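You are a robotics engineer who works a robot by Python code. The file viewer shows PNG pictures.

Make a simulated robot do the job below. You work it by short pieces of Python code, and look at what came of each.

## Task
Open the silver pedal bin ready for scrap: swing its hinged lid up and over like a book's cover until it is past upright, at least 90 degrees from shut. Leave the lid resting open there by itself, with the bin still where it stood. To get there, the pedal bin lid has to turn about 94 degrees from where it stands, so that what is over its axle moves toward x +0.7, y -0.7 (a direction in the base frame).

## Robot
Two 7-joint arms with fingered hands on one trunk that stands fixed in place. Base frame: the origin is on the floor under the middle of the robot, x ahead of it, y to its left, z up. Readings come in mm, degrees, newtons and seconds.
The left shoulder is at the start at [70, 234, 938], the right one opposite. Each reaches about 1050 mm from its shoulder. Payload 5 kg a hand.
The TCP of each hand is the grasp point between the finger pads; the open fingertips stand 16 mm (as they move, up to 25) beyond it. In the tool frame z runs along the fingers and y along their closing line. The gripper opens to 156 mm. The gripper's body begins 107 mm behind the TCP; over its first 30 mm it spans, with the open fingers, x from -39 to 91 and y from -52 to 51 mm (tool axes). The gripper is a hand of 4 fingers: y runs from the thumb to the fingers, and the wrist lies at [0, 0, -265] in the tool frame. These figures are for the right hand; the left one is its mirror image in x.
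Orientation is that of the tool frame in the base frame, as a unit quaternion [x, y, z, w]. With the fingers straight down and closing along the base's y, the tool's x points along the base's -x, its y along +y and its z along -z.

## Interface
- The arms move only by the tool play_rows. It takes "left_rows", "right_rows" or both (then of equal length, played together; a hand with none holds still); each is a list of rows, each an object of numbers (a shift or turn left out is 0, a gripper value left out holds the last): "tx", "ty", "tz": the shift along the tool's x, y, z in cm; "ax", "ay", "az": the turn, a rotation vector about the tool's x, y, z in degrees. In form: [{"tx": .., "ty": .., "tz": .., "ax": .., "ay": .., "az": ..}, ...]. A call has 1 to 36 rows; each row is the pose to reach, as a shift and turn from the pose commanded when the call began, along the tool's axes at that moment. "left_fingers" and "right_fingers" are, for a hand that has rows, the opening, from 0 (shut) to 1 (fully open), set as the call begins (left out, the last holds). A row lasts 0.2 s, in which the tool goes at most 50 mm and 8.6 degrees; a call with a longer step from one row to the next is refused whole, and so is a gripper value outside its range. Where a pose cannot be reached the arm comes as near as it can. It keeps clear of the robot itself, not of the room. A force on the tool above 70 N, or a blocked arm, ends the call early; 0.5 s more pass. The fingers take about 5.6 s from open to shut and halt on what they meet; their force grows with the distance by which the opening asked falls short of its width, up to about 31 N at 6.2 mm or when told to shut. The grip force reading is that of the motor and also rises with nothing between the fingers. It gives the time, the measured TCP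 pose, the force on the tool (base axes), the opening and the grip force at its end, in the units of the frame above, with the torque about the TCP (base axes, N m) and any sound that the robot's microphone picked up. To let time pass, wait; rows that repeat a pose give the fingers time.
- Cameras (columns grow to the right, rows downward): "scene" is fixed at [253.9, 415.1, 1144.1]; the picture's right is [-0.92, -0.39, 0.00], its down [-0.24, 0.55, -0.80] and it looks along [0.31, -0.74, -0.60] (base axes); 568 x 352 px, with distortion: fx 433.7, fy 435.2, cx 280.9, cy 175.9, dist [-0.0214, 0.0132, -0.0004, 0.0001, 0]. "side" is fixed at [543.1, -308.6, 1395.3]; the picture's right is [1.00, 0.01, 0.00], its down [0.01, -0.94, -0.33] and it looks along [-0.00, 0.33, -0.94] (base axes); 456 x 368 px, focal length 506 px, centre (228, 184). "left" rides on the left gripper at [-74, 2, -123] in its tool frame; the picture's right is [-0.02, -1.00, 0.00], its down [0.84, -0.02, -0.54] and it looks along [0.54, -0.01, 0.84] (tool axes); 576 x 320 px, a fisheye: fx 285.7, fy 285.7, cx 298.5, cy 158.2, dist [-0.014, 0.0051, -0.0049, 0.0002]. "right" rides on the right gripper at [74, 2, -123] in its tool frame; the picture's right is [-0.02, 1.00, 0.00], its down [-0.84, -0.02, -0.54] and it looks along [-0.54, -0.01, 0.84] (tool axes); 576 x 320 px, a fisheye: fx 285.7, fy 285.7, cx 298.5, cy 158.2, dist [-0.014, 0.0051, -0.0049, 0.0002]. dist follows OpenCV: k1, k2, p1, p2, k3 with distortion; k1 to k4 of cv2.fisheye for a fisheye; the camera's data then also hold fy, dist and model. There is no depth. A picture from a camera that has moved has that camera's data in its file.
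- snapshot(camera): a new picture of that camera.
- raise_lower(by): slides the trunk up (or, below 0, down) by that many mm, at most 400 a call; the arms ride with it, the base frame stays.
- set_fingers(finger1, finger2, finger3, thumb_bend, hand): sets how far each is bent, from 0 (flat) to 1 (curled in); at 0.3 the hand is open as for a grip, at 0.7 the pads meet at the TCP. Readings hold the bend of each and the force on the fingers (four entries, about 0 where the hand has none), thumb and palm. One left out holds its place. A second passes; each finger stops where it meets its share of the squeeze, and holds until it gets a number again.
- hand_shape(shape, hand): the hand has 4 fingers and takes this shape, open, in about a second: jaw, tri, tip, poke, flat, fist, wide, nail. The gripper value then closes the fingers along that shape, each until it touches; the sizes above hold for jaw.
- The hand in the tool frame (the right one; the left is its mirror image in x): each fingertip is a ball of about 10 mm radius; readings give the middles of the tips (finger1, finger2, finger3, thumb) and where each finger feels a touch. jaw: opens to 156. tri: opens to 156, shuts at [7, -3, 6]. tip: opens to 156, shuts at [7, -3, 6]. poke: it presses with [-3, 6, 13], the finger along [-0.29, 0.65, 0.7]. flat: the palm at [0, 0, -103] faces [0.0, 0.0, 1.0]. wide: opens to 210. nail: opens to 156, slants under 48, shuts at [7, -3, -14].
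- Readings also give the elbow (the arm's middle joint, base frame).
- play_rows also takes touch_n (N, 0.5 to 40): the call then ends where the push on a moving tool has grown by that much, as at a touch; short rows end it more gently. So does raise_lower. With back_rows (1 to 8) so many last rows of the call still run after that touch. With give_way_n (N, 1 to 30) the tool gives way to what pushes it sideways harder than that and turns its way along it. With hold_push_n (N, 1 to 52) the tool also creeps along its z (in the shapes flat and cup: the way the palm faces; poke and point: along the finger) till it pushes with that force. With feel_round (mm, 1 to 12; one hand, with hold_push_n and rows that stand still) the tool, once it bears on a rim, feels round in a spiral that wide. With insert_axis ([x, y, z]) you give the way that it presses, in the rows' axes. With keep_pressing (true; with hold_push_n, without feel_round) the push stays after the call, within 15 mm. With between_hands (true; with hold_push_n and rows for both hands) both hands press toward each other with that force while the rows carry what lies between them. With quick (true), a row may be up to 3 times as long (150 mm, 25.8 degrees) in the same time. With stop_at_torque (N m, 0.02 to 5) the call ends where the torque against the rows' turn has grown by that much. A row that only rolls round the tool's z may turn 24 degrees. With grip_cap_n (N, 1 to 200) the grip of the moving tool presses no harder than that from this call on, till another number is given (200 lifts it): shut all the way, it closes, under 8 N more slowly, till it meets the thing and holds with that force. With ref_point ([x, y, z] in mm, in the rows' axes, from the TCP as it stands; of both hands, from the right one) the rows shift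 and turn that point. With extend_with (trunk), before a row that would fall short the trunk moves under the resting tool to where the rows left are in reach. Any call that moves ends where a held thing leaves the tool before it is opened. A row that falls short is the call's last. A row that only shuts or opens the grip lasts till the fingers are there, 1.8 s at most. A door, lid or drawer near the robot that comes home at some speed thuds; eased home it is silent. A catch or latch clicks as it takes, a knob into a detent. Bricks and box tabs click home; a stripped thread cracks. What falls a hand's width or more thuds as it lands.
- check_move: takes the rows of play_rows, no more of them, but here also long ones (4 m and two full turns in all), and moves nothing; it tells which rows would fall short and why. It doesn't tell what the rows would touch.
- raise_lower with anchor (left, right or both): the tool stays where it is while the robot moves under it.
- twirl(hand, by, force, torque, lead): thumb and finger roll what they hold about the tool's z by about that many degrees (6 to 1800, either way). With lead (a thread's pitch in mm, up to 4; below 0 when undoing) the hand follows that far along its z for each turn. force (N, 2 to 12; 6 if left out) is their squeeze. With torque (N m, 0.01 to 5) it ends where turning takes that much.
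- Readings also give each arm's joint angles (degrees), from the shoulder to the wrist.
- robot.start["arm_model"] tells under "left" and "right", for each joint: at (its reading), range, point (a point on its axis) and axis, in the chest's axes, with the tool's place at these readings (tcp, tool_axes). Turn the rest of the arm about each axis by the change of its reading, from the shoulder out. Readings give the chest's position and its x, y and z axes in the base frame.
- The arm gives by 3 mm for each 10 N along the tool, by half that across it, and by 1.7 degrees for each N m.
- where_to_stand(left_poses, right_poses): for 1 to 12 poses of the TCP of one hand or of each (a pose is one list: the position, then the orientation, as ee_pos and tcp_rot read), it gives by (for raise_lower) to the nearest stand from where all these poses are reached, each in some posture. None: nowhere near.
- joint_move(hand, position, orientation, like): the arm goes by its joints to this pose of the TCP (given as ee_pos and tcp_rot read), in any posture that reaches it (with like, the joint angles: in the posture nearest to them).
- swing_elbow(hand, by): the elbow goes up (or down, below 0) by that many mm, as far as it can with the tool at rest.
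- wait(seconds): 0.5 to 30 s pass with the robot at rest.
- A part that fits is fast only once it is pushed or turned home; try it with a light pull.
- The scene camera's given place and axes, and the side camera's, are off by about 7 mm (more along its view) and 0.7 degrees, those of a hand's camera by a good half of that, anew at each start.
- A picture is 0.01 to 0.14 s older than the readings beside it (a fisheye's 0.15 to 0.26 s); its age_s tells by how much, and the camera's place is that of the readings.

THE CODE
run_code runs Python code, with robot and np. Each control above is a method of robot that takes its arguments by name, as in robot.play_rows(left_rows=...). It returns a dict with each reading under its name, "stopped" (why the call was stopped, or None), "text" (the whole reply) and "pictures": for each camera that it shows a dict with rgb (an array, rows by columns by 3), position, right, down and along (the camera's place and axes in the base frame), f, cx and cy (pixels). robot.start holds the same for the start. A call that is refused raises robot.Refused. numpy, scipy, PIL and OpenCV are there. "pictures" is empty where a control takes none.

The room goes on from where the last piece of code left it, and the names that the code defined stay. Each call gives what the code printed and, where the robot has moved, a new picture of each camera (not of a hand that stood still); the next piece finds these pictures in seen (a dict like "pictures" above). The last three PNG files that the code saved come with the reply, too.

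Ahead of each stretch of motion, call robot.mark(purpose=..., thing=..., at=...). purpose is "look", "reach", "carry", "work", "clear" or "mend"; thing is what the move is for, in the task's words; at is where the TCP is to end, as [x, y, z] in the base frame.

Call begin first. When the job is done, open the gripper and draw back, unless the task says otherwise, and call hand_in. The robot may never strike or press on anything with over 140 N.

Request:
begin()

```text
The code runs in /workdir/runs/start0.
time_s: 0.0
left_ee_pos: [527.5, 81.0, 828.6]
left_tcp_rot: [0.0, 1.0, 0.0, 0.0]
left_ft_force: [-0.1, 0.1, 0.0]
left_wrist_torque: [0.01, 0.02, 0.03]
left_width: 155.8
left_finger_force: 0.1
left_shape: jaw
left_bend: [0.3, 0.3, 0.3, 0.3]
left_finger forces: [0.0, 0.0, 0.0, 0.0, 0.1, 0.0]
left_fingertips: [[-22.4, 88.4, 6.2], [23.0, 87.4, 5.7], [22.2, -87.4, 5.7], [-22.6, -87.4, 6.2]]
left_joint angles: [82.2, 38.1, -60.7, 99.6, -92.3, 115.1, -30.5]
left_elbow: [361.6, 428.6, 912.3]
right_ee_pos: [476.2, -424.8, 819.5]
right_tcp_rot: [0.0, 1.0, -0.001, 0.0]
right_ft_force: [-1.0, 0.0, 0.0]
right_wrist_torque: [-0.02, -0.03, 0.01]
right_width: 156.0
right_finger_force: 0.2
right_shape: jaw
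right_bend: [0.3, 0.3, 0.3, 0.3]
right_finger forces: [0.0, 0.1, 0.0, 0.0, 0.0, 0.0]
right_fingertips: [[21.8, 87.1, 6.0], [-21.6, 87.2, 5.2], [-21.9, -86.9, 5.4], [21.9, -87.4, 5.8]]
right_joint angles: [12.8, 108.0, -4.1, 107.2, -70.5, 93.3, 105.1]
right_elbow: [78.7, -570.1, 1046.7]
trunk travel left (down, up): [-324.0, 616.0]
chest position: [0.7, 0.1, 938.4]
chest axes: [[1.0, 0.0, -0.0001], [0.0, 1.0, 0.0001], [0.0001, -0.0001, 1.0]]
at 0 s; pictures: scene, right, left, side
```

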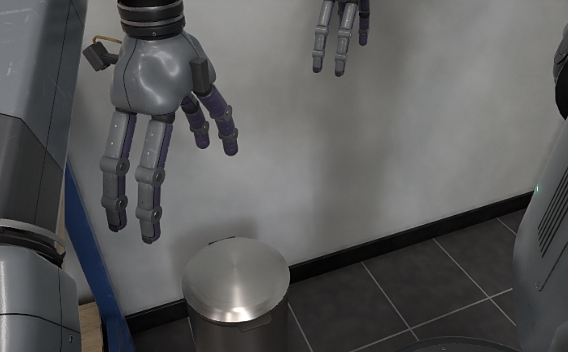

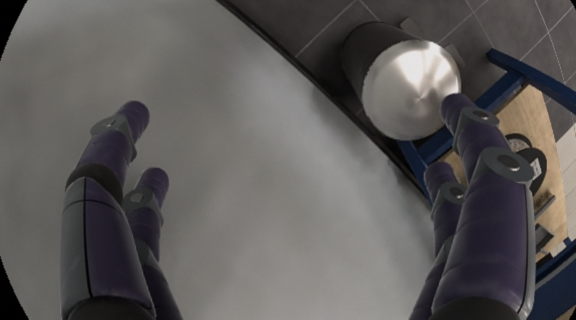

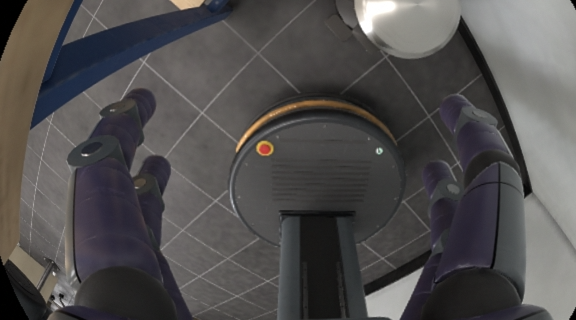

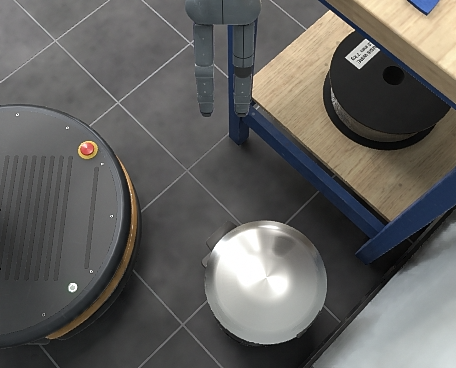

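```python
from PIL import Image
import cv2
P=robot.start['pictures']
for k,v in P.items():
    print(k,{a:(b if a!='rgb' else b.shape) for a,b in v.items()})
def crop(p,box,s,name):
    im=Image.fromarray(np.asarray(p['rgb']).astype('uint8')).crop(box)
    im=im.resize((im.width*s,im.height*s),Image.BICUBIC); im.save(name)
crop(P['scene'],(160,215,320,352),6,'a.png')
crop(P['side'],(180,200,360,368),6,'b.png')
crop(P['right'],(320,0,500,160),6,'c.png')
print(robot.start['arm_model'])
print(robot.start.keys())
```

```text
scene {'position': array([ 253.9,  415.1, 1144.1]), 'right': array([-0.9196, -0.3929,  0.    ]), 'down': array([-0.2358,  0.5518, -0.8   ]), 'along': array([ 0.3143, -0.7356, -0.6001]), 'f': 433.7, 'cx': 280.9, 'cy': 175.9, 'fy': 435.2, 'dist': array([-0.0214,  0.0132, -0.0004,  0.0001,  0.    ]), 'model': 'radial', 'age_s': 0.075, 'rgb': (352, 568, 3)}
right {'position': array([ 402.3, -421.5,  942.8]), 'right': array([2.600e-02, 9.997e-01, 8.000e-04]), 'down': array([ 0.8386, -0.0222,  0.5442]), 'along': array([ 0.5441, -0.0135, -0.839 ]), 'f': 285.7, 'cx': 298.5, 'cy': 158.2, 'fy': 285.7, 'dist': array([-0.014 ,  0.0051, -0.0049,  0.0002]), 'model': 'fisheye', 'age_s': 0.17, 'rgb': (320, 576, 3)}
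left {'position': array([604.1,  82. , 951.5]), 'right': array([ 0.0241, -0.9997,  0.    ]), 'down': array([-0.839 , -0.0202,  0.5438]), 'along': array([-0.5436, -0.0132, -0.8393]), 'f': 285.7, 'cx': 298.5, 'cy': 158.2, 'fy': 285.7, 'dist': array([-0.014 ,  0.0051, -0.0049,  0.0002]), 'model': 'fisheye', 'age_s': 0.226, 'rgb': (320, 576, 3)}
side {'position': array([ 543.1, -308.6, 1395.3]), 'right': array([1.    , 0.0094, 0.    ]), 'down': array([ 0.0089, -0.9441, -0.3296]), 'along': array([-0.0031,  0.3296, -0.9441]), 'f': 505.5, 'cx': 228.0, 'cy': 184.0, 'age_s': 0.07, 'rgb': (368, 456, 3)}
{'left': {'at': [82.24, 38.09, -60.67, 99.6, -92.31, 115.11, -30.55], 'range': [[-66.0, 170.0], [-23.0, 147.0], [-147.0, 147.0], [2.0, 144.0], [-164.0, 164.0], [-115.0, 115.0], [-172.0, 172.0]], 'point': [[69.9, 157.1, 0.1], [69.9, 233.7, 0.1], [152.1, 298.7, -11.1], [363.6, 427.9, -23.7], [454.4, 338.8, 32.5], [528.4, 80.3, 154.6], [528.4, 80.3, 99.6]], 'axis': [[0.0, -1.0, 0.0001], [0.135, 0.0001, 0.9909], [-0.7799, -0.6168, 0.1063], [0.1818, -0.3857, -0.9045], [-0.4606, 0.7793, -0.4249], [0.8608, 0.509, 0.0005], [-0.0007, 0.0002, 1.0]], 'slides': [False, False, False, False, False, False, False], 'tcp': [528.5, 80.2, -110.0], 'tool_axes': [[-1.0, -0.0008, -0.0007], [-0.0008, 1.0, -0.0002], [0.0007, -0.0002, -1.0]]}, 'right': {'at': [12.81, 107.95, -4.13, 107.21, -70.53, 93.35, 105.11], 'range': [[-66.0, 170.0], [-23.0, 147.0], [-147.0, 147.0], [2.0, 144.0], [-164.0, 164.0], [-115.0, 115.0], [-172.0, 172.0]], 'point': [[69.9, -156.9, 0.1], [69.9, -233.5, 0.1], [62.7, -333.8, 31.8], [78.3, -568.5, 110.8], [216.0, -563.3, 129.7], [475.3, -423.1, 146.5], [475.3, -423.1, 91.5]], 'axis': [[0.0, -1.0, 0.0001], [-0.9751, 0.0, -0.2219], [-0.0684, -0.9513, 0.3006], [-0.1402, 0.3075, 0.9412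], [0.9638, 0.2602, 0.0586], [-0.2607, 0.9654, -0.0002], [0.0002, -0.0001, -1.0]], 'slides': [False, False, False, False, False, False, False], 'tcp': [475.4, -423.1, -118.1], 'tool_axes': [[-1.0, 0.0, -0.0002], [0.0, 1.0, -0.0001], [0.0002, -0.0001, -1.0]]}}
dict_keys(['stopped', 'text', 'time_s', 'left_ee_pos', 'left_tcp_rot', 'left_ft_force', 'left_wrist_torque', 'left_width', 'left_finger_force', 'left_shape', 'left_bend', 'left_finger forces', 'left_fingertips', 'left_joint angles', 'left_elbow', 'right_ee_pos', 'right_tcp_rot', 'right_ft_force', 'right_wrist_torque', 'right_width', 'right_finger_force', 'right_shape', 'right_bend', 'right_finger forces', 'right_fingertips', 'right_joint angles', 'right_elbow', 'trunk travel left (down, up)', 'chest position', 'chest axes', 'pictures', 'arm_model'])
at 0 s; pictures: a.png, b.png, c.png
```

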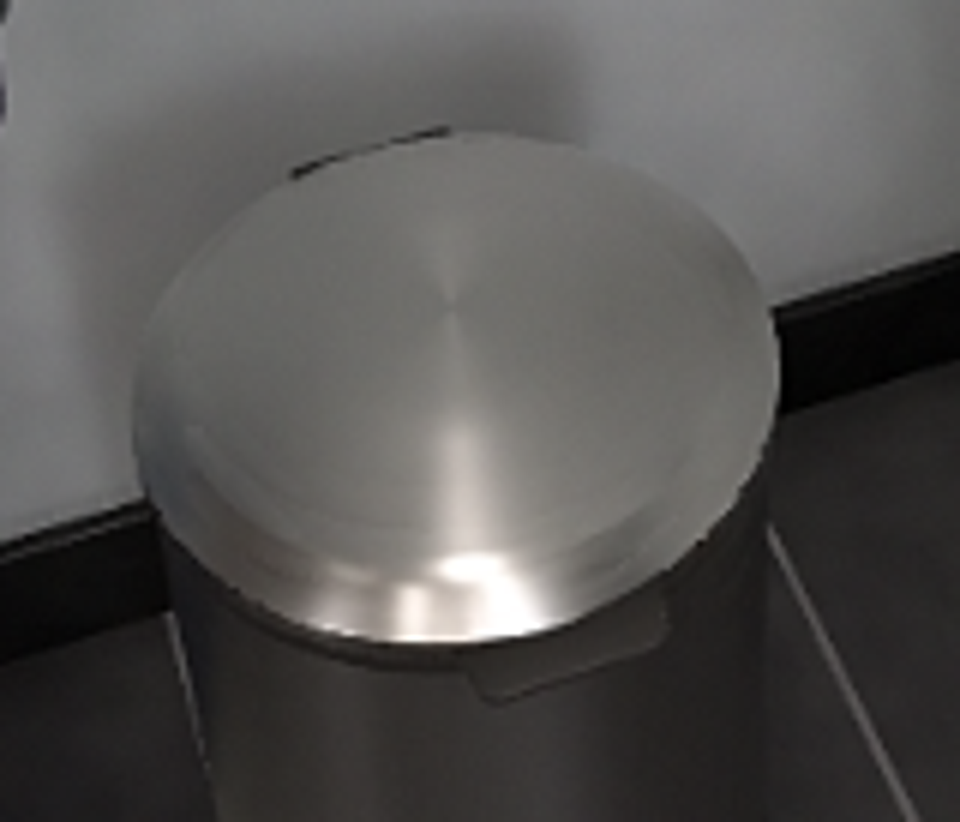

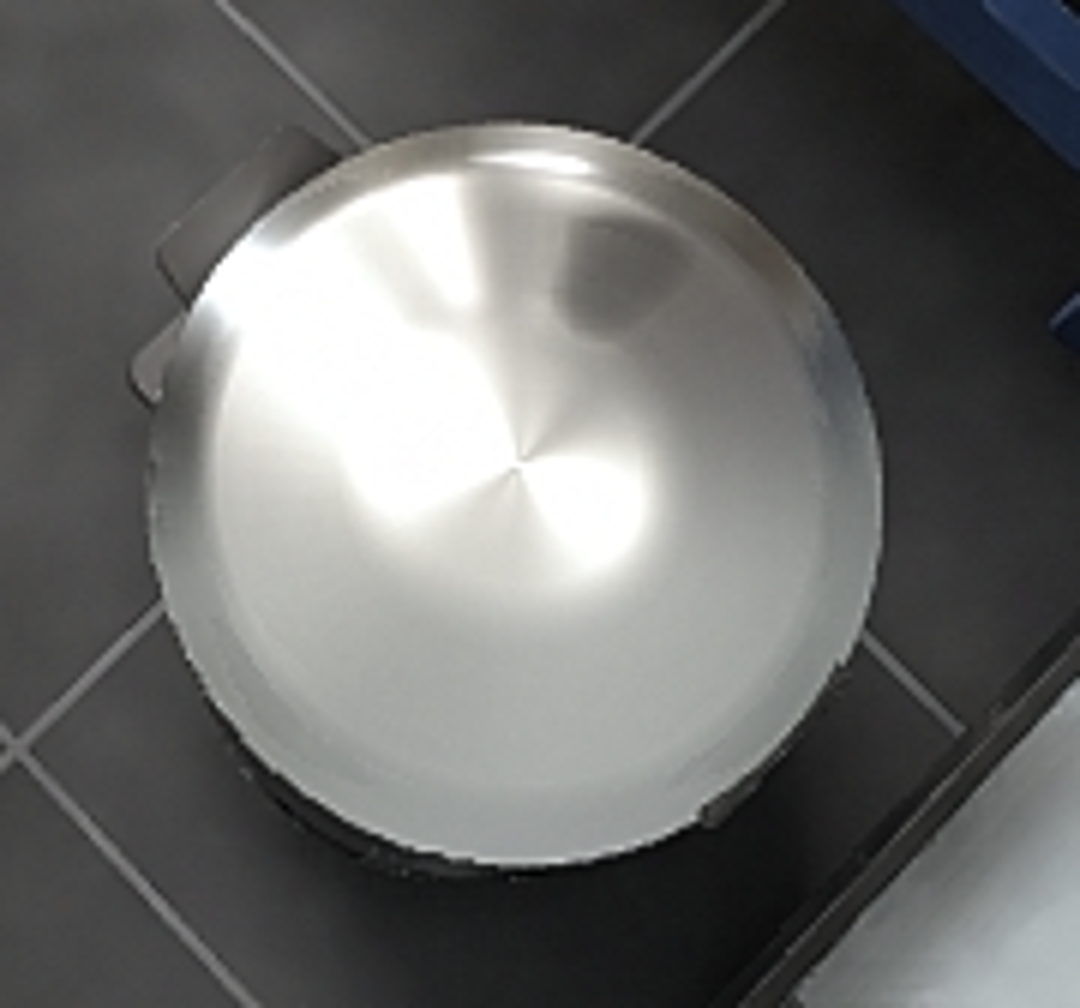

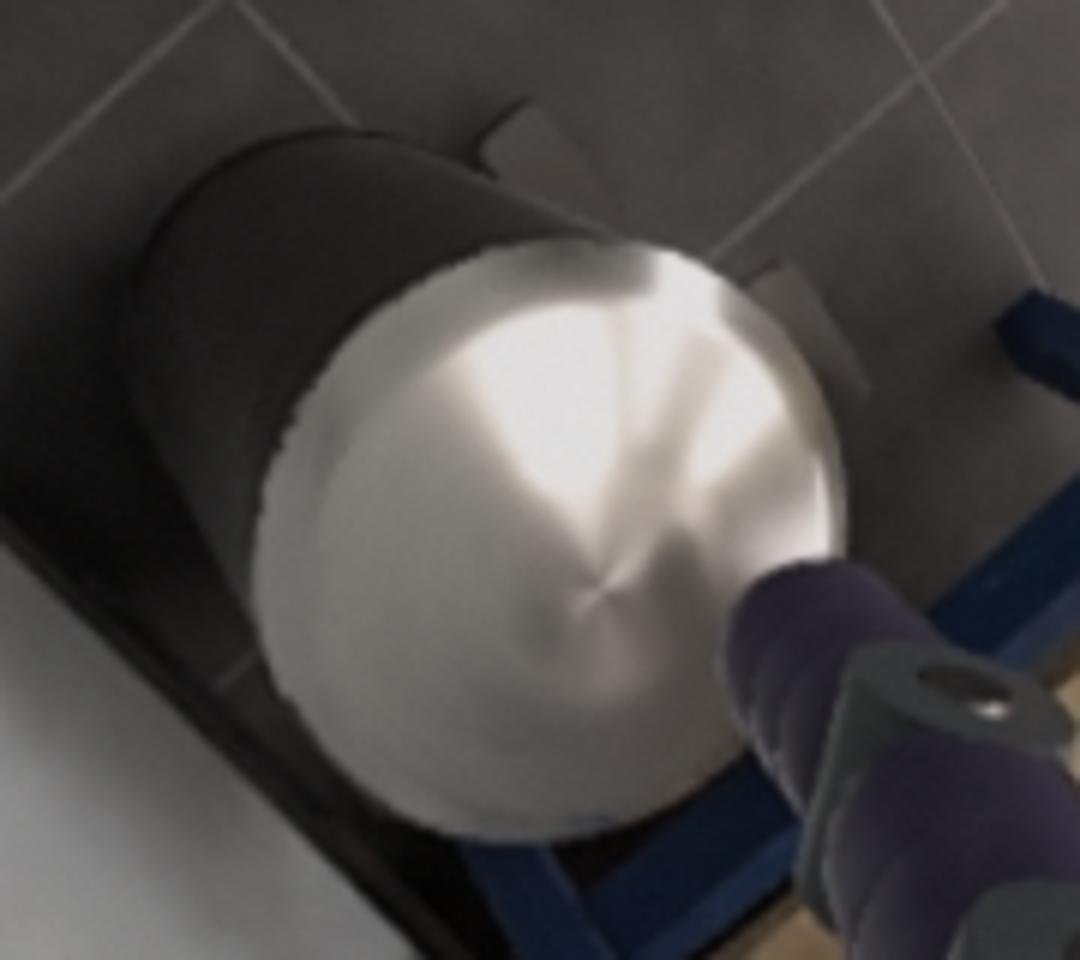

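```python
from scipy.optimize import least_squares
from scipy.spatial.transform import Rotation as Rot
def K(p): return np.array([[p['f'],0,p['cx']],[0,p.get('fy',p['f']),p['cy']],[0,0,1.]])
def ray(p,uv):
    uv=np.array(uv,float).reshape(1,1,2)
    m=p.get('model')
    if m=='fisheye': x=cv2.fisheye.undistortPoints(uv,K(p),np.array(p['dist'],float))[0,0]
    elif m=='radial': x=cv2.undistortPoints(uv,K(p),np.array(p['dist'],float))[0,0]
    else: x=np.array([(uv[0,0,0]-p['cx'])/p['f'],(uv[0,0,1]-p['cy'])/p['f']])
    d=x[0]*np.array(p['right'])+x[1]*np.array(p['down'])+np.array(p['along'])
    return np.array(p['position'],float),d/np.linalg.norm(d)
def proj(p,X):
    X=np.atleast_2d(np.array(X,float))-np.array(p['position'])
    c=np.stack([X@np.array(p['right']),X@np.array(p['down']),X@np.array(p['along'])],1)
    m=p.get('model')
    if m=='fisheye':
        r=np.hypot(c[:,0],c[:,1]); th=np.arctan2(r,c[:,2]); k=p['dist']
        td=th*(1+k[0]*th**2+k[1]*th**4+k[2]*th**6+k[3]*th**8)
        return np.stack([p['cx']+p['f']*td*c[:,0]/r,p['cy']+p['fy']*td*c[:,1]/r],1)
    d=np.array(p['dist'],float) if m=='radial' else np.zeros(5)
    return cv2.projectPoints(c,np.zeros(3),np.zeros(3),K(p),d)[0][:,0]
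def tri(obs):
    A=np.zeros((3,3));b=np.zeros(3);rs=[]
    for p,uv in obs:
        o,d=ray(p,uv);M=np.eye(3)-np.outer(d,d);A+=M;b+=M@o;rs.append((o,M))
    X=np.linalg.solve(A,b)
    return X.round(1),[round(float(np.linalg.norm(M@(X-o))),1) for o,M in rs]
def onz(p,uv,z):
    o,d=ray(p,uv); return (o+d*(z-o[2])/d[2]).round(1)
sa=lambda x,y:(P['scene'],(160+(x+.5)/6-.5,215+(y+.5)/6-.5))
sb=lambda x,y:(P['side'],(180+(x+.5)/6-.5,200+(y+.5)/6-.5))
sc=lambda x,y:(P['right'],(320+(x+.5)/6-.5,(y+.5)/6-.5))
print('centre',tri([sa(452,300),sb(519,465),sc(598,592)]))
print('tab A',tri([sa(497,706),sb(292,120),sc(872,388)]))
print('tab B',tri([sa(672,637),sb(152,257),sc(785,258)]))
print('hinge A',tri([sa(293,175),sb(845,665)]))
print('hinge B',tri([sa(448,128),sb(708,825)]))
print('wall floor',onz(*sb(720,1005),0),onz(*sb(1078,620),0),onz(P['scene'],(300,281),0),onz(P['scene'],(525,208),0))
crop(P['left'],(310,0,490,90),6,'a.png')
crop(P['scene'],(0,0,568,352),2,'b.png')
crop(P['side'],(0,0,456,368),3,'c.png')
```

```text
centre (array([ 614.7, -157.6,  388.2]), [2.6, 6.2, 4.3])
tab A (array([535.7, -30. , 350.3]), [5.0, 7.6, 3.2])
tab B (array([488.8, -79.2, 350.7]), [2.6, 5.7, 3.6])
hinge A (array([ 723.1, -214.2,  361.4]), [3.5, 3.5])
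hinge B (array([ 676.7, -265.1,  360.1]), [2.7, 2.7])
wall floor [ 729.1 -323.     0. ] [ 896.3 -158.4    0. ] [ 566.3 -478.     0. ] [ -134.  -1175.5     0. ]
at 0 s; pictures: a.png, b.png, c.png
```

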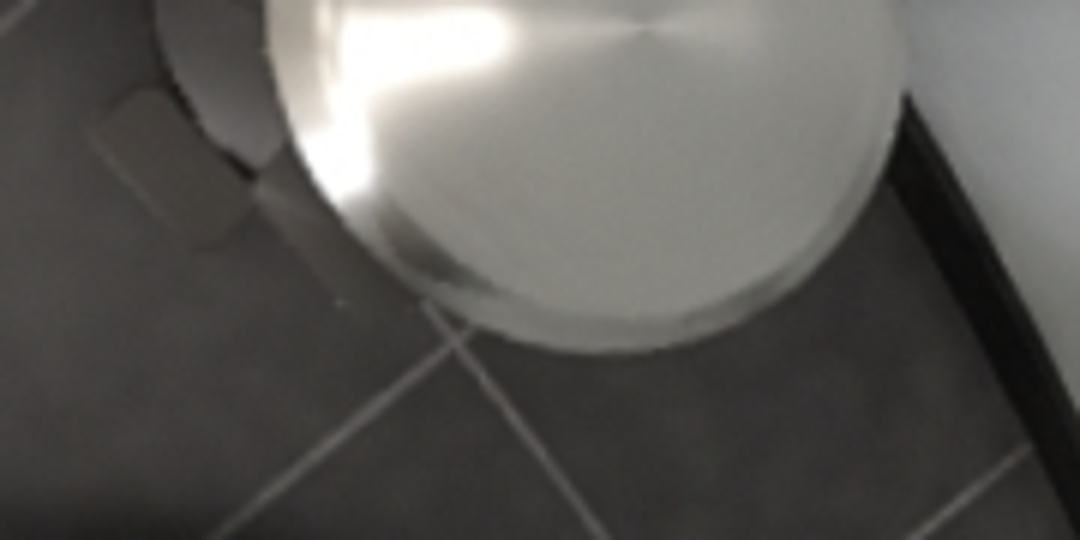

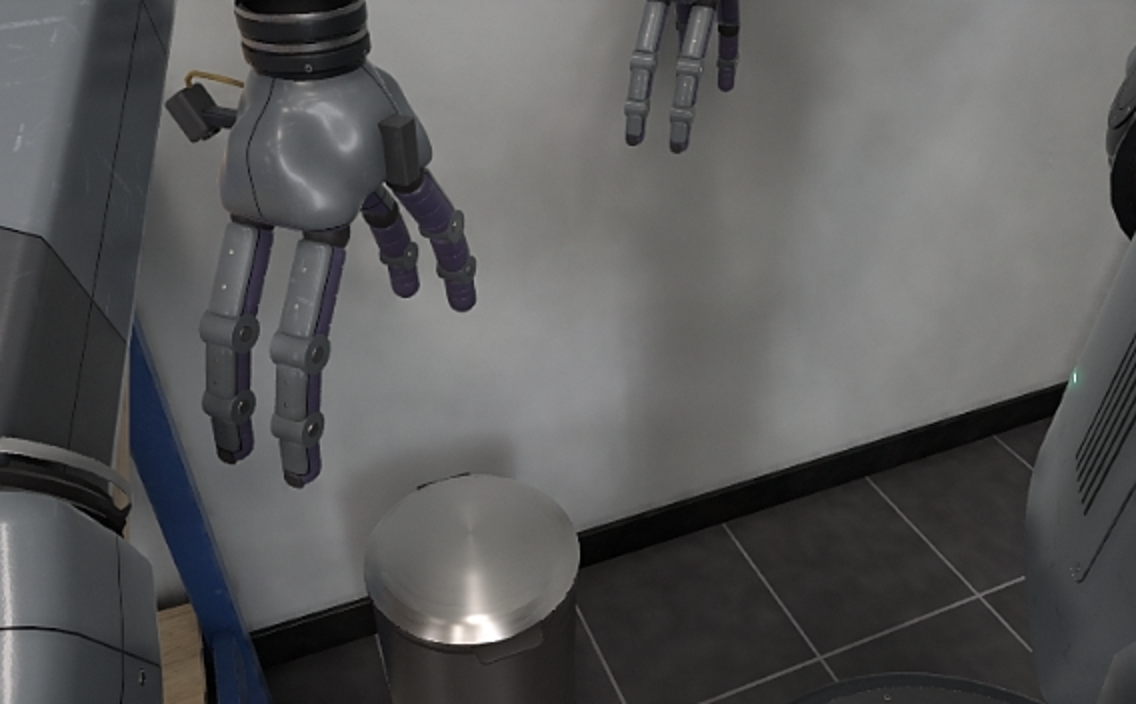

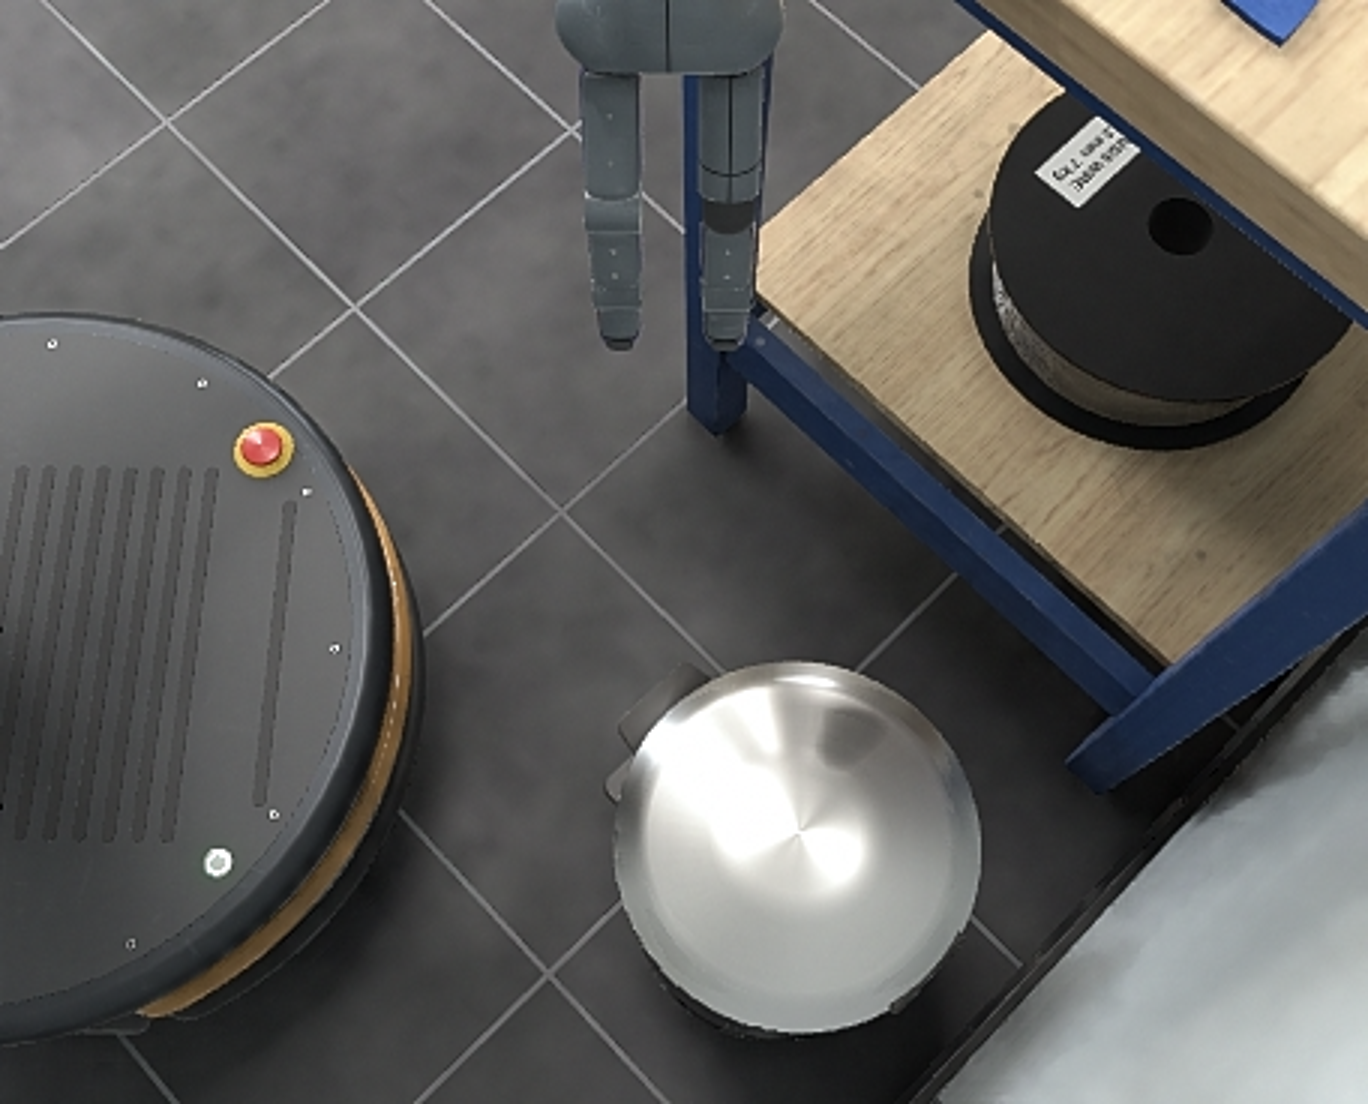

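```python
S=P['side']
print('legs',onz(S,(719/3,436/3),0),onz(S,(1103/3,795/3),0),onz(S,(1066/3,765/3),0),onz(S,(688/3,410/3),0))
for z in (750,800,850,900,950): print(z,onz(S,(960/3,0),z),onz(S,(455,322/3),z),onz(S,(1040/3,0),z),onz(S,(455,245/3),z), onz(P['left'],(62,20),z), onz(P['left'],(30,125),z),onz(P['left'],(15,220),z))
u=np.array([0.712,-0.702,0]);u/=np.linalg.norm(u);Z=np.array([0,0,1.]);v=np.cross(Z,u)
H=np.array([700,-240,355.]);T=np.array([512,-55,350.])
def ori(phi,opt='A'):
    a=np.radians(phi);z=np.cos(a)*u-np.sin(a)*Z;y=np.sin(a)*u+np.cos(a)*Z
    if opt=='A': y=-y
    return Rot.from_matrix(np.stack([np.cross(y,z),y,z],1))
def rows(p0,R0,poses):
    out=[]
    for p,R in poses:
        t=R0.inv().apply(np.array(p)-p0)/10;a=(R0.inv()*R).as_rotvec(degrees=True)
        out.append(dict(tx=float(t[0]),ty=float(t[1]),tz=float(t[2]),ax=float(a[0]),ay=float(a[1]),az=float(a[2])))
    return out
def arc(th,r=255): a=np.radians(th);return H+r*(-np.cos(a)*u+np.sin(a)*Z)
p0=np.array(robot.start['left_ee_pos']);R0=Rot.from_quat(robot.start['left_tcp_rot'])
for opt in 'AB':
  for ph0 in (10,25):
    poses=[(T-70*u+20*Z,ori(ph0,opt))]+[(arc(th),ori(ph0+(70-ph0)*th/100,opt)) for th in range(0,101,20)]
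    print(opt,ph0,robot.check_move(left_rows=rows(p0,R0,poses))['text'])
    print(robot.where_to_stand(left_poses=[list(map(float,p))+list(map(float,R.as_quat())) for p,R in poses])['text'])
crop(P['left'],(0,0,576,320),2,'a.png')
crop(P['right'],(0,0,576,320),2,'b.png')
crop(P['scene'],(70,0,260,260),4,'c.png')
```

```text
legs [572.4 301.9   0. ] [927.5 -55.4   0. ] [895.4 -27.7   0. ] [541.1 330.1   0. ]
750 [680.6 219.9 750. ] [864.   35.7 750. ] [721.9 220.3 750. ] [869.8  77.5 750. ] [611.4 287.3 750. ] [511.1 384.7 750. ] [329.3 583.9 750. ]
800 [670. 179. 800.] [839.1   9.  800. ] [708.1 179.3 800. ] [844.5  47.6 800. ] [609.6 236.4 800. ] [534.2 309.6 800. ] [397.5 459.3 800. ]
850 [659.3 138.  850. ] [814.3 -17.7 850. ] [694.2 138.3 850. ] [819.2  17.7 850. ] [607.8 185.4 850. ] [557.3 234.5 850. ] [465.7 334.8 850. ]
900 [648.7  97.1 900. ] [789.4 -44.4 900. ] [680.4  97.3 900. ] [793.8 -12.3 900. ] [606.  134.5 900. ] [580.3 159.4 900. ] [533.9 210.3 900. ]
950 [638.   56.1 950. ] [764.5 -71.  950. ] [666.5  56.4 950. ] [768.5 -42.2 950. ] [604.2  83.5 950. ] [603.4  84.3 950. ] [602.1  85.7 950. ]
A 10 every row is in reach
left fingertips at the last pose, as now bent (base frame): [[691.0, -200.0, 570.0], [660.0, -231.0, 570.0], [778.0, -347.0, 630.0], [809.0, -316.0, 630.0]]
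by: 0.0
A 25 every row is in reach
left fingertips at the last pose, as now bent (base frame): [[691.0, -200.0, 570.0], [660.0, -231.0, 570.0], [778.0, -347.0, 630.0], [809.0, -316.0, 630.0]]
by: 0.0
B 10 left hand would fall short: row 1, 2, 3, 4, 5, 6, 7 (row 1: joint 3, 5 at its end (1 is at the shoulder); short by 161.0 mm and 50.0 degrees; another posture of the arm reaches the last pose; with extend_with the robot looks for a place from which the rows are in reach)
left fingertips at the last pose, as now bent (base frame): [[778.0, -347.0, 630.0], [809.0, -316.0, 630.0], [691.0, -200.0, 570.0], [660.0, -231.0, 570.0]]
by: 0.0
B 25 left hand would fall short: row 1, 2, 3, 4, 5, 7 (row 1: joint 3, 5 at its end (1 is at the shoulder); short by 142.0 mm and 43.0 degrees; another posture of the arm reaches the last pose; with extend_with the robot looks for a place from which the rows are in reach)
left fingertips at the last pose, as now bent (base frame): [[778.0, -347.0, 630.0], [809.0, -316.0, 630.0], [691.0, -200.0, 570.0], [660.0, -231.0, 570.0]]
by: 0.0
at 0 s; pictures: scene, side, a.png, b.png, c.png
```

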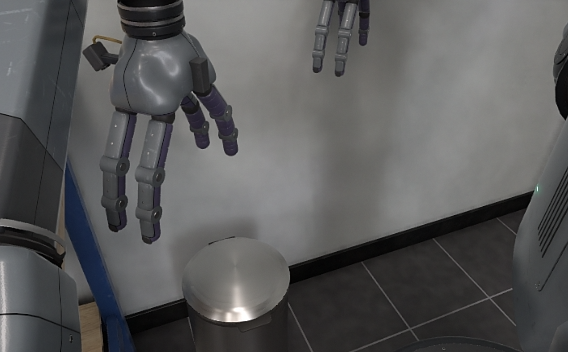

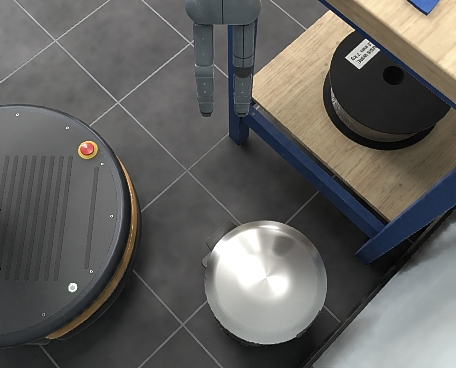

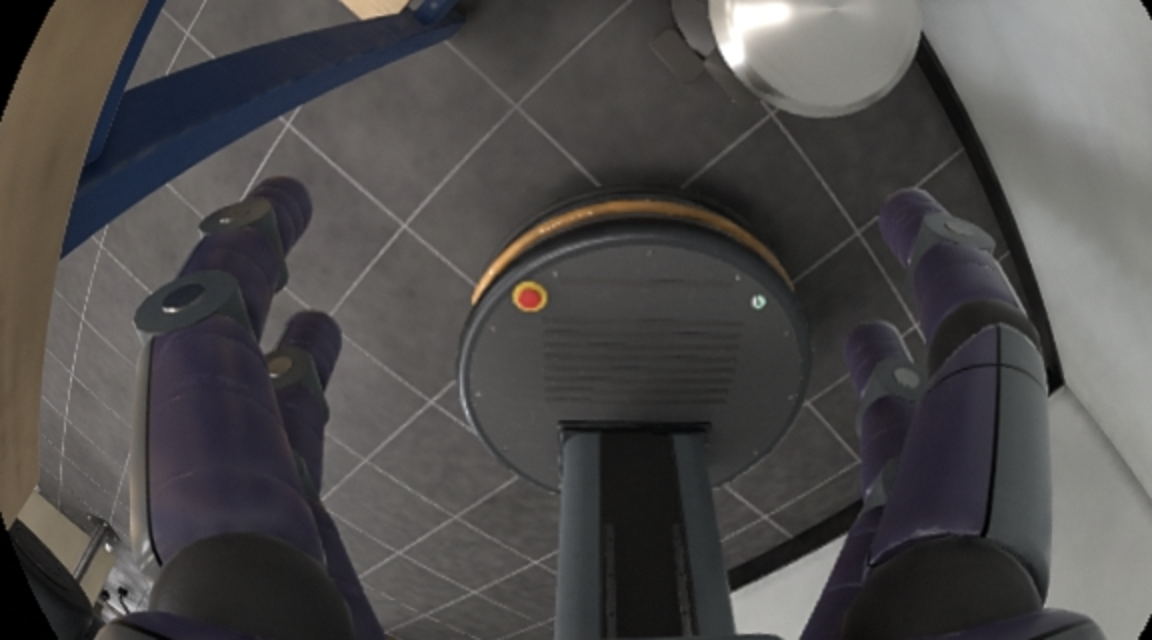

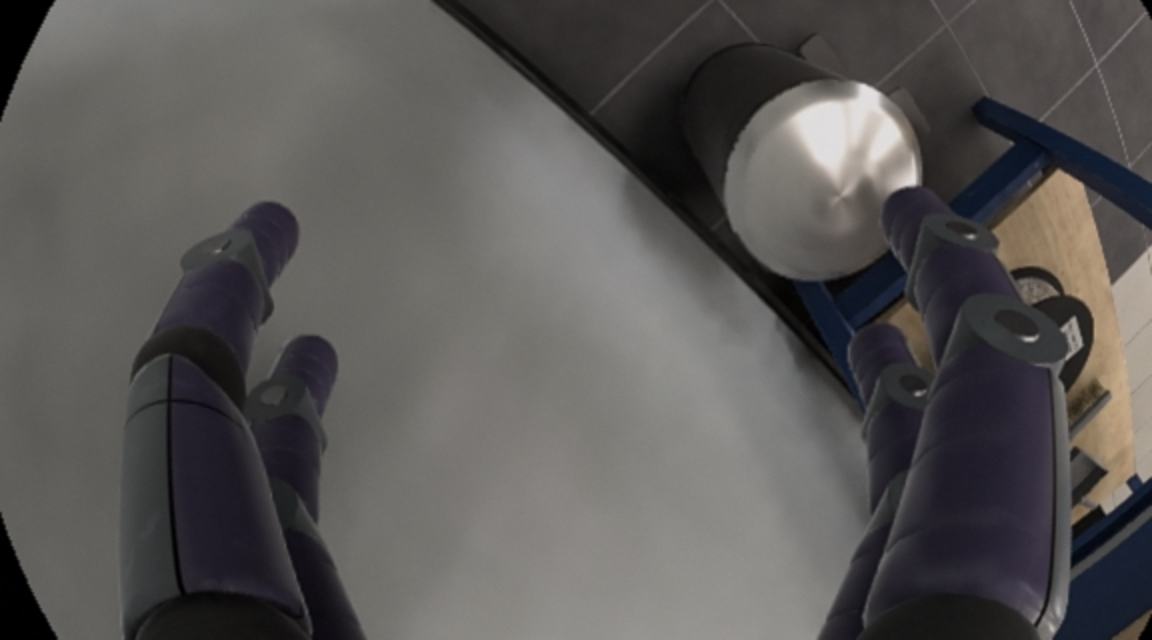

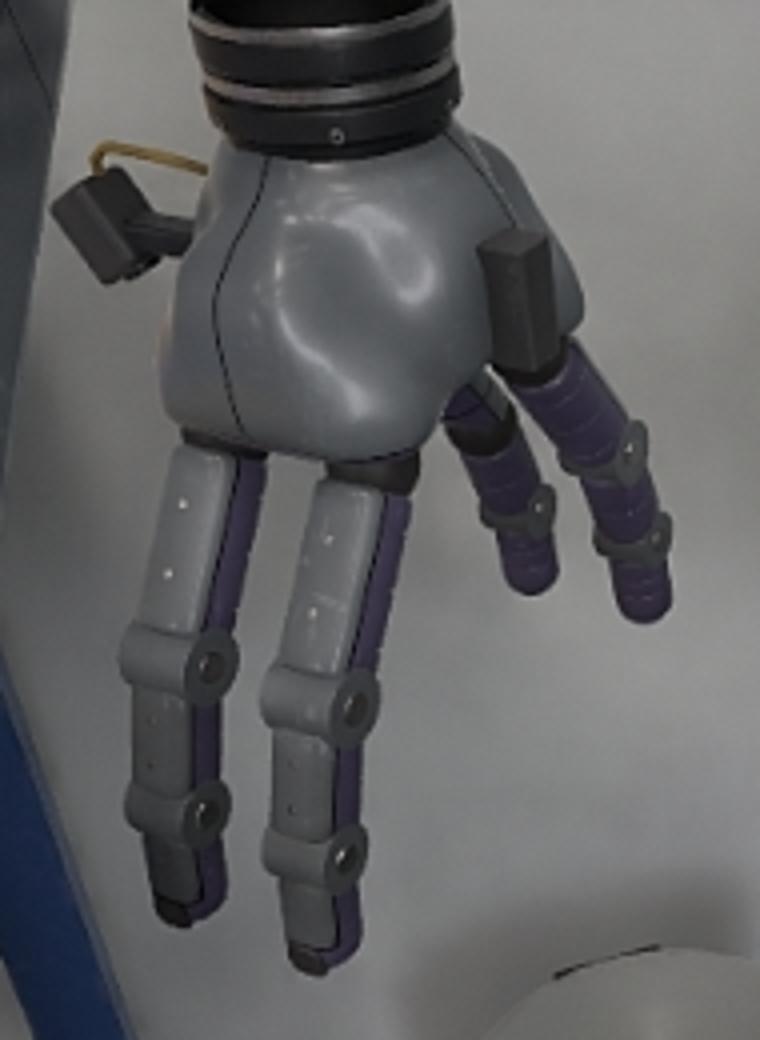

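```python
print('button',tri([(P['side'],(87.5,149)),(P['left'],(264.5,148))]))
print('bench corner', onz(P['left'],(19,243),803))
M=robot.start['arm_model']['left'];ch=np.array(robot.start['chest position'])
q0=np.array(M['at']);lim=np.array(M['range'])
def fk(q,ch=ch):
    R=np.eye(3);t=np.zeros(3);pts=[];axs=[]
    for i in range(7):
        p=np.array(M['point'][i]);a=np.array(M['axis'][i]);a/=np.linalg.norm(a)
        pts.append(R@p+t+ch);axs.append(R@a)
        Ri=Rot.from_rotvec(a*np.radians(q[i]-q0[i])).as_matrix()
        t=R@(p-Ri@p)+t;R=R@Ri
    return R@np.array(M['tcp'])+t+ch,Rot.from_matrix(R@np.array(M['tool_axes']).T),np.array(pts),np.array(axs)
def ik(q,p,R):
    def f(x):
        a,b,_,_=fk(x);return np.r_[a-p,5*(b.inv()*R).as_rotvec(degrees=True),0.03*(x-q)]
    return least_squares(f,np.clip(q,lim[:,0]+.01,lim[:,1]-.01),bounds=(lim[:,0],lim[:,1])).x
def dbench(X):
    a=(845-(X[0]+X[1]))/2**.5;b=(X[1]-X[0])/2**.5+115;c=X[2]-848
    return np.linalg.norm(np.maximum([a,b,c],0))
def clear(q):
    p,R,pts,axs=fk(q);e=pts[4]-axs[4]*287
    segs=[(pts[2],pts[3]),(pts[3],pts[4]),(pts[4],e),(pts[5],p)]
    return [round(min(dbench(a+(b-a)*s) for s in np.linspace(0,1,12))) for a,b in segs]
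from scipy.spatial.transform import Slerp
Rg=ori(15);pre=T-55*u+12*Z
def appr(n=26):
    sl=Slerp([0,1],Rot.concatenate([R0,Rg]));out=[]
    c1=p0+np.array([-70,-40,-130]);c2=pre-35*u+110*Z
    for i in range(1,n+1):
        s=i/n;s=s*s*(3-2*s)
        out.append(((1-s)**3*p0+3*s*(1-s)**2*c1+3*s*s*(1-s)*c2+s**3*pre,sl(s)))
    return out
A=appr()
q=q0.copy()
for p,R in A+[(arc(th),ori(15+52*th/100)) for th in range(0,101,10)]:
    q=ik(q,p,R);print(p.round(),q.round(),fk(q)[2][3].round(),clear(q))
print(robot.check_move(left_rows=rows(p0,R0,A))['text'])
```

```text
button (array([203. , 165. , 283.9]), [0.4, 0.4])
bench corner [345.4 497.4 803. ]
[527.  80. 827.] [ 82.  39. -60. 100. -92. 115. -30.] [363. 430. 913.] [179, 131, 132, 168]
[524.  79. 822.] [ 81.  39. -60. 102. -92. 114. -29.] [360. 434. 909.] [182, 129, 129, 171]
[520.  77. 814.] [ 80.  40. -60. 103. -92. 112. -28.] [355. 440. 903.] [187, 126, 126, 175]
[515.  73. 803.] [ 78.  42. -59. 106. -92. 109. -27.] [347. 448. 896.] [196, 122, 122, 180]
[509.  70. 788.] [ 75.  44. -59. 109. -93. 106. -25.] [338. 459. 886.] [207, 120, 119, 186]
[502.  65. 771.] [ 72.  47. -58. 112. -94. 101. -23.] [325. 470. 876.] [222, 122, 117, 191]
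[496.  60. 751.] [ 69.  50. -58. 116. -95.  96. -21.] [310. 483. 866.] [241, 129, 113, 196]
[489.  55. 728.] [ 65.  53. -58. 120. -97.  90. -20.] [291. 497. 856.] [263, 142, 111, 200]
[483.  49. 703.] [ 61.  56. -58. 123. -99.  83. -18.] [271. 510. 848.] [288, 160, 109, 204]
[477.  44. 676.] [  57.   60.  -58.  126. -102.   76.  -16.] [249. 523. 841.] [313, 181, 110, 205]
[472.  38. 647.] [  52.   63.  -60.  128. -106.   67.  -15.] [228. 533. 837.] [335, 203, 114, 206]
[468.  32. 618.] [  47.   65.  -61.  130. -110.   58.  -13.] [208. 541. 833.] [353, 223, 122, 209]
[465.  27. 588.] [  43.   67.  -63.  130. -116.   50.  -10.] [193. 546. 828.] [367, 240, 133, 215]
[462.  21. 558.] [  38.   68.  -64.  129. -122.   41.   -7.] [181. 547. 820.] [376, 254, 142, 222]
[461.  16. 529.] [  33.   67.  -65.  128. -129.   33.   -3.] [171. 546. 809.] [383, 265, 152, 228]
[460.  11. 501.] [  27.   66.  -65.  125. -137.   26.    2.] [162. 542. 793.] [388, 275, 161, 234]
[461.   6. 475.] [  21.   64.  -62.  123. -146.   21.    7.] [149. 536. 773.] [396, 286, 171, 241]
[462.   2. 452.] [  13.   60.  -58.  119. -153.   15.   10.] [132. 526. 750.] [405, 300, 180, 247]
[463.  -2. 431.] [   6.   57.  -53.  116. -158.   10.   12.] [113. 513. 726.] [416, 315, 188, 254]
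[465.  -6. 412.] [   1.   53.  -50.  112. -161.    5.   11.] [ 95. 498. 706.] [426, 328, 194, 259]
[467.  -9. 397.] [  -2.   49.  -48.  108. -163.    1.   11.] [ 82. 484. 690.] [432, 338, 198, 264]
[468. -12. 384.] [  -4.   46.  -46.  104. -164.   -3.   10.] [ 73. 471. 677.] [437, 346, 203, 268]
[470. -14. 375.] [  -6.   44.  -45.  101. -164.   -7.    9.] [ 67. 460. 668.] [439, 351, 206, 272]
[472. -15. 368.] [  -6.   42.  -45.   99. -164.  -10.    9.] [ 64. 452. 662.] [441, 353, 208, 274]
[473. -16. 363.] [  -6.   41.  -45.   97. -164.  -11.    9.] [ 63. 447. 658.] [442, 355, 210, 275]
[473. -16. 362.] [  -6.   41.  -45.   96. -164.  -12.    9.] [ 62. 446. 656.] [442, 355, 211, 275]
[518. -61. 355.] [   2.   34.  -49.   89. -164.   -9.    9.] [103. 409. 634.] [406, 310, 209, 274]
[521. -64. 399.] [   2.   37.  -47.  100. -161.    4.    8.] [103. 428. 646.] [410, 305, 208, 274]
[529. -72. 442.] [   4.   38.  -46.  108. -158.   18.    8.] [115. 434. 651.] [400, 289, 206, 274]
[543. -85. 482.] [   9.   37.  -45.  112. -155.   31.    8.] [139. 426. 650.] [374, 262, 201, 274]
[ 561. -103.  519.] [  15.   33.  -45.  113. -152.   44.    8.] [174. 404. 647.] [336, 229, 194, 274]
[ 583. -125.  550.] [  23.   27.  -45.  110. -150.   56.    8.] [217. 370. 648.] [289, 197, 186, 273]
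[ 609. -150.  576.] [  30.   19.  -46.  104. -149.   66.    7.] [261. 328. 657.] [243, 178, 178, 273]
[ 638. -179.  595.] [  38.   12.  -46.   94. -148.   73.    6.] [302. 282. 676.] [210, 179, 179, 273]
[ 668. -209.  606.] [  45.    4.  -46.   82. -147.   77.    4.] [336. 232. 705.] [201, 187, 187, 273]
[ 700. -240.  610.] [  52.   -5.  -45.   66. -147.   79.    1.] [360. 178. 745.] [217, 201, 201, 272]
[ 732. -271.  606.] [  62.  -16.  -43.   43. -148.   77.   -4.] [374. 116. 802.] [251, 224, 205, 272]
every row is in reach
left fingertips at the last pose, as now bent (base frame): [[478.0, 10.0, 275.0], [447.0, -21.0, 275.0], [479.0, -53.0, 445.0], [510.0, -22.0, 445.0]]
at 0 s; pictures: scene, side
```

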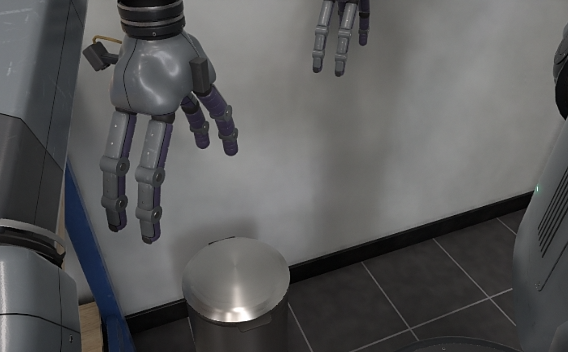

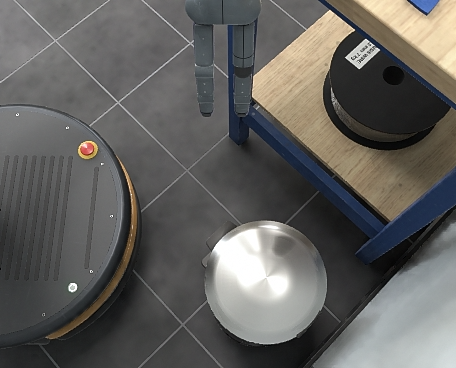

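```python
def overlay(p,curves,s,name,box=None,gain=1.):
    im=np.clip(255*(np.asarray(p['rgb'])/255.)**(1/gain),0,255).astype('uint8')
    if box is None: box=(0,0,im.shape[1],im.shape[0])
    im=cv2.resize(im[box[1]:box[3],box[0]:box[2]],None,fx=s,fy=s,interpolation=cv2.INTER_CUBIC).copy()
    for c,col in curves:
        for x in proj(p,c):
            x=(x-np.array(box[:2])+.5)*s-.5
            if np.all(np.abs(x)<5000): cv2.circle(im,(int(round(x[0])),int(round(x[1]))),2,col,-1)
    Image.fromarray(im).save(name)
e=lambda z,c=845:np.array([[x,c-x,z] for x in np.arange(345,950,15)])
cur=[(e(803),(255,0,0)),(e(843),(0,255,0))]
overlay(P['left'],cur,4,'a.png',(0,0,250,320),1.4)
overlay(P['scene'],cur,3,'b.png',(0,0,250,352),1.4)
overlay(P['side'],cur,4,'c.png',(220,0,456,280),1.2)
```

```text
at 0 s; pictures: a.png, b.png, c.png
```

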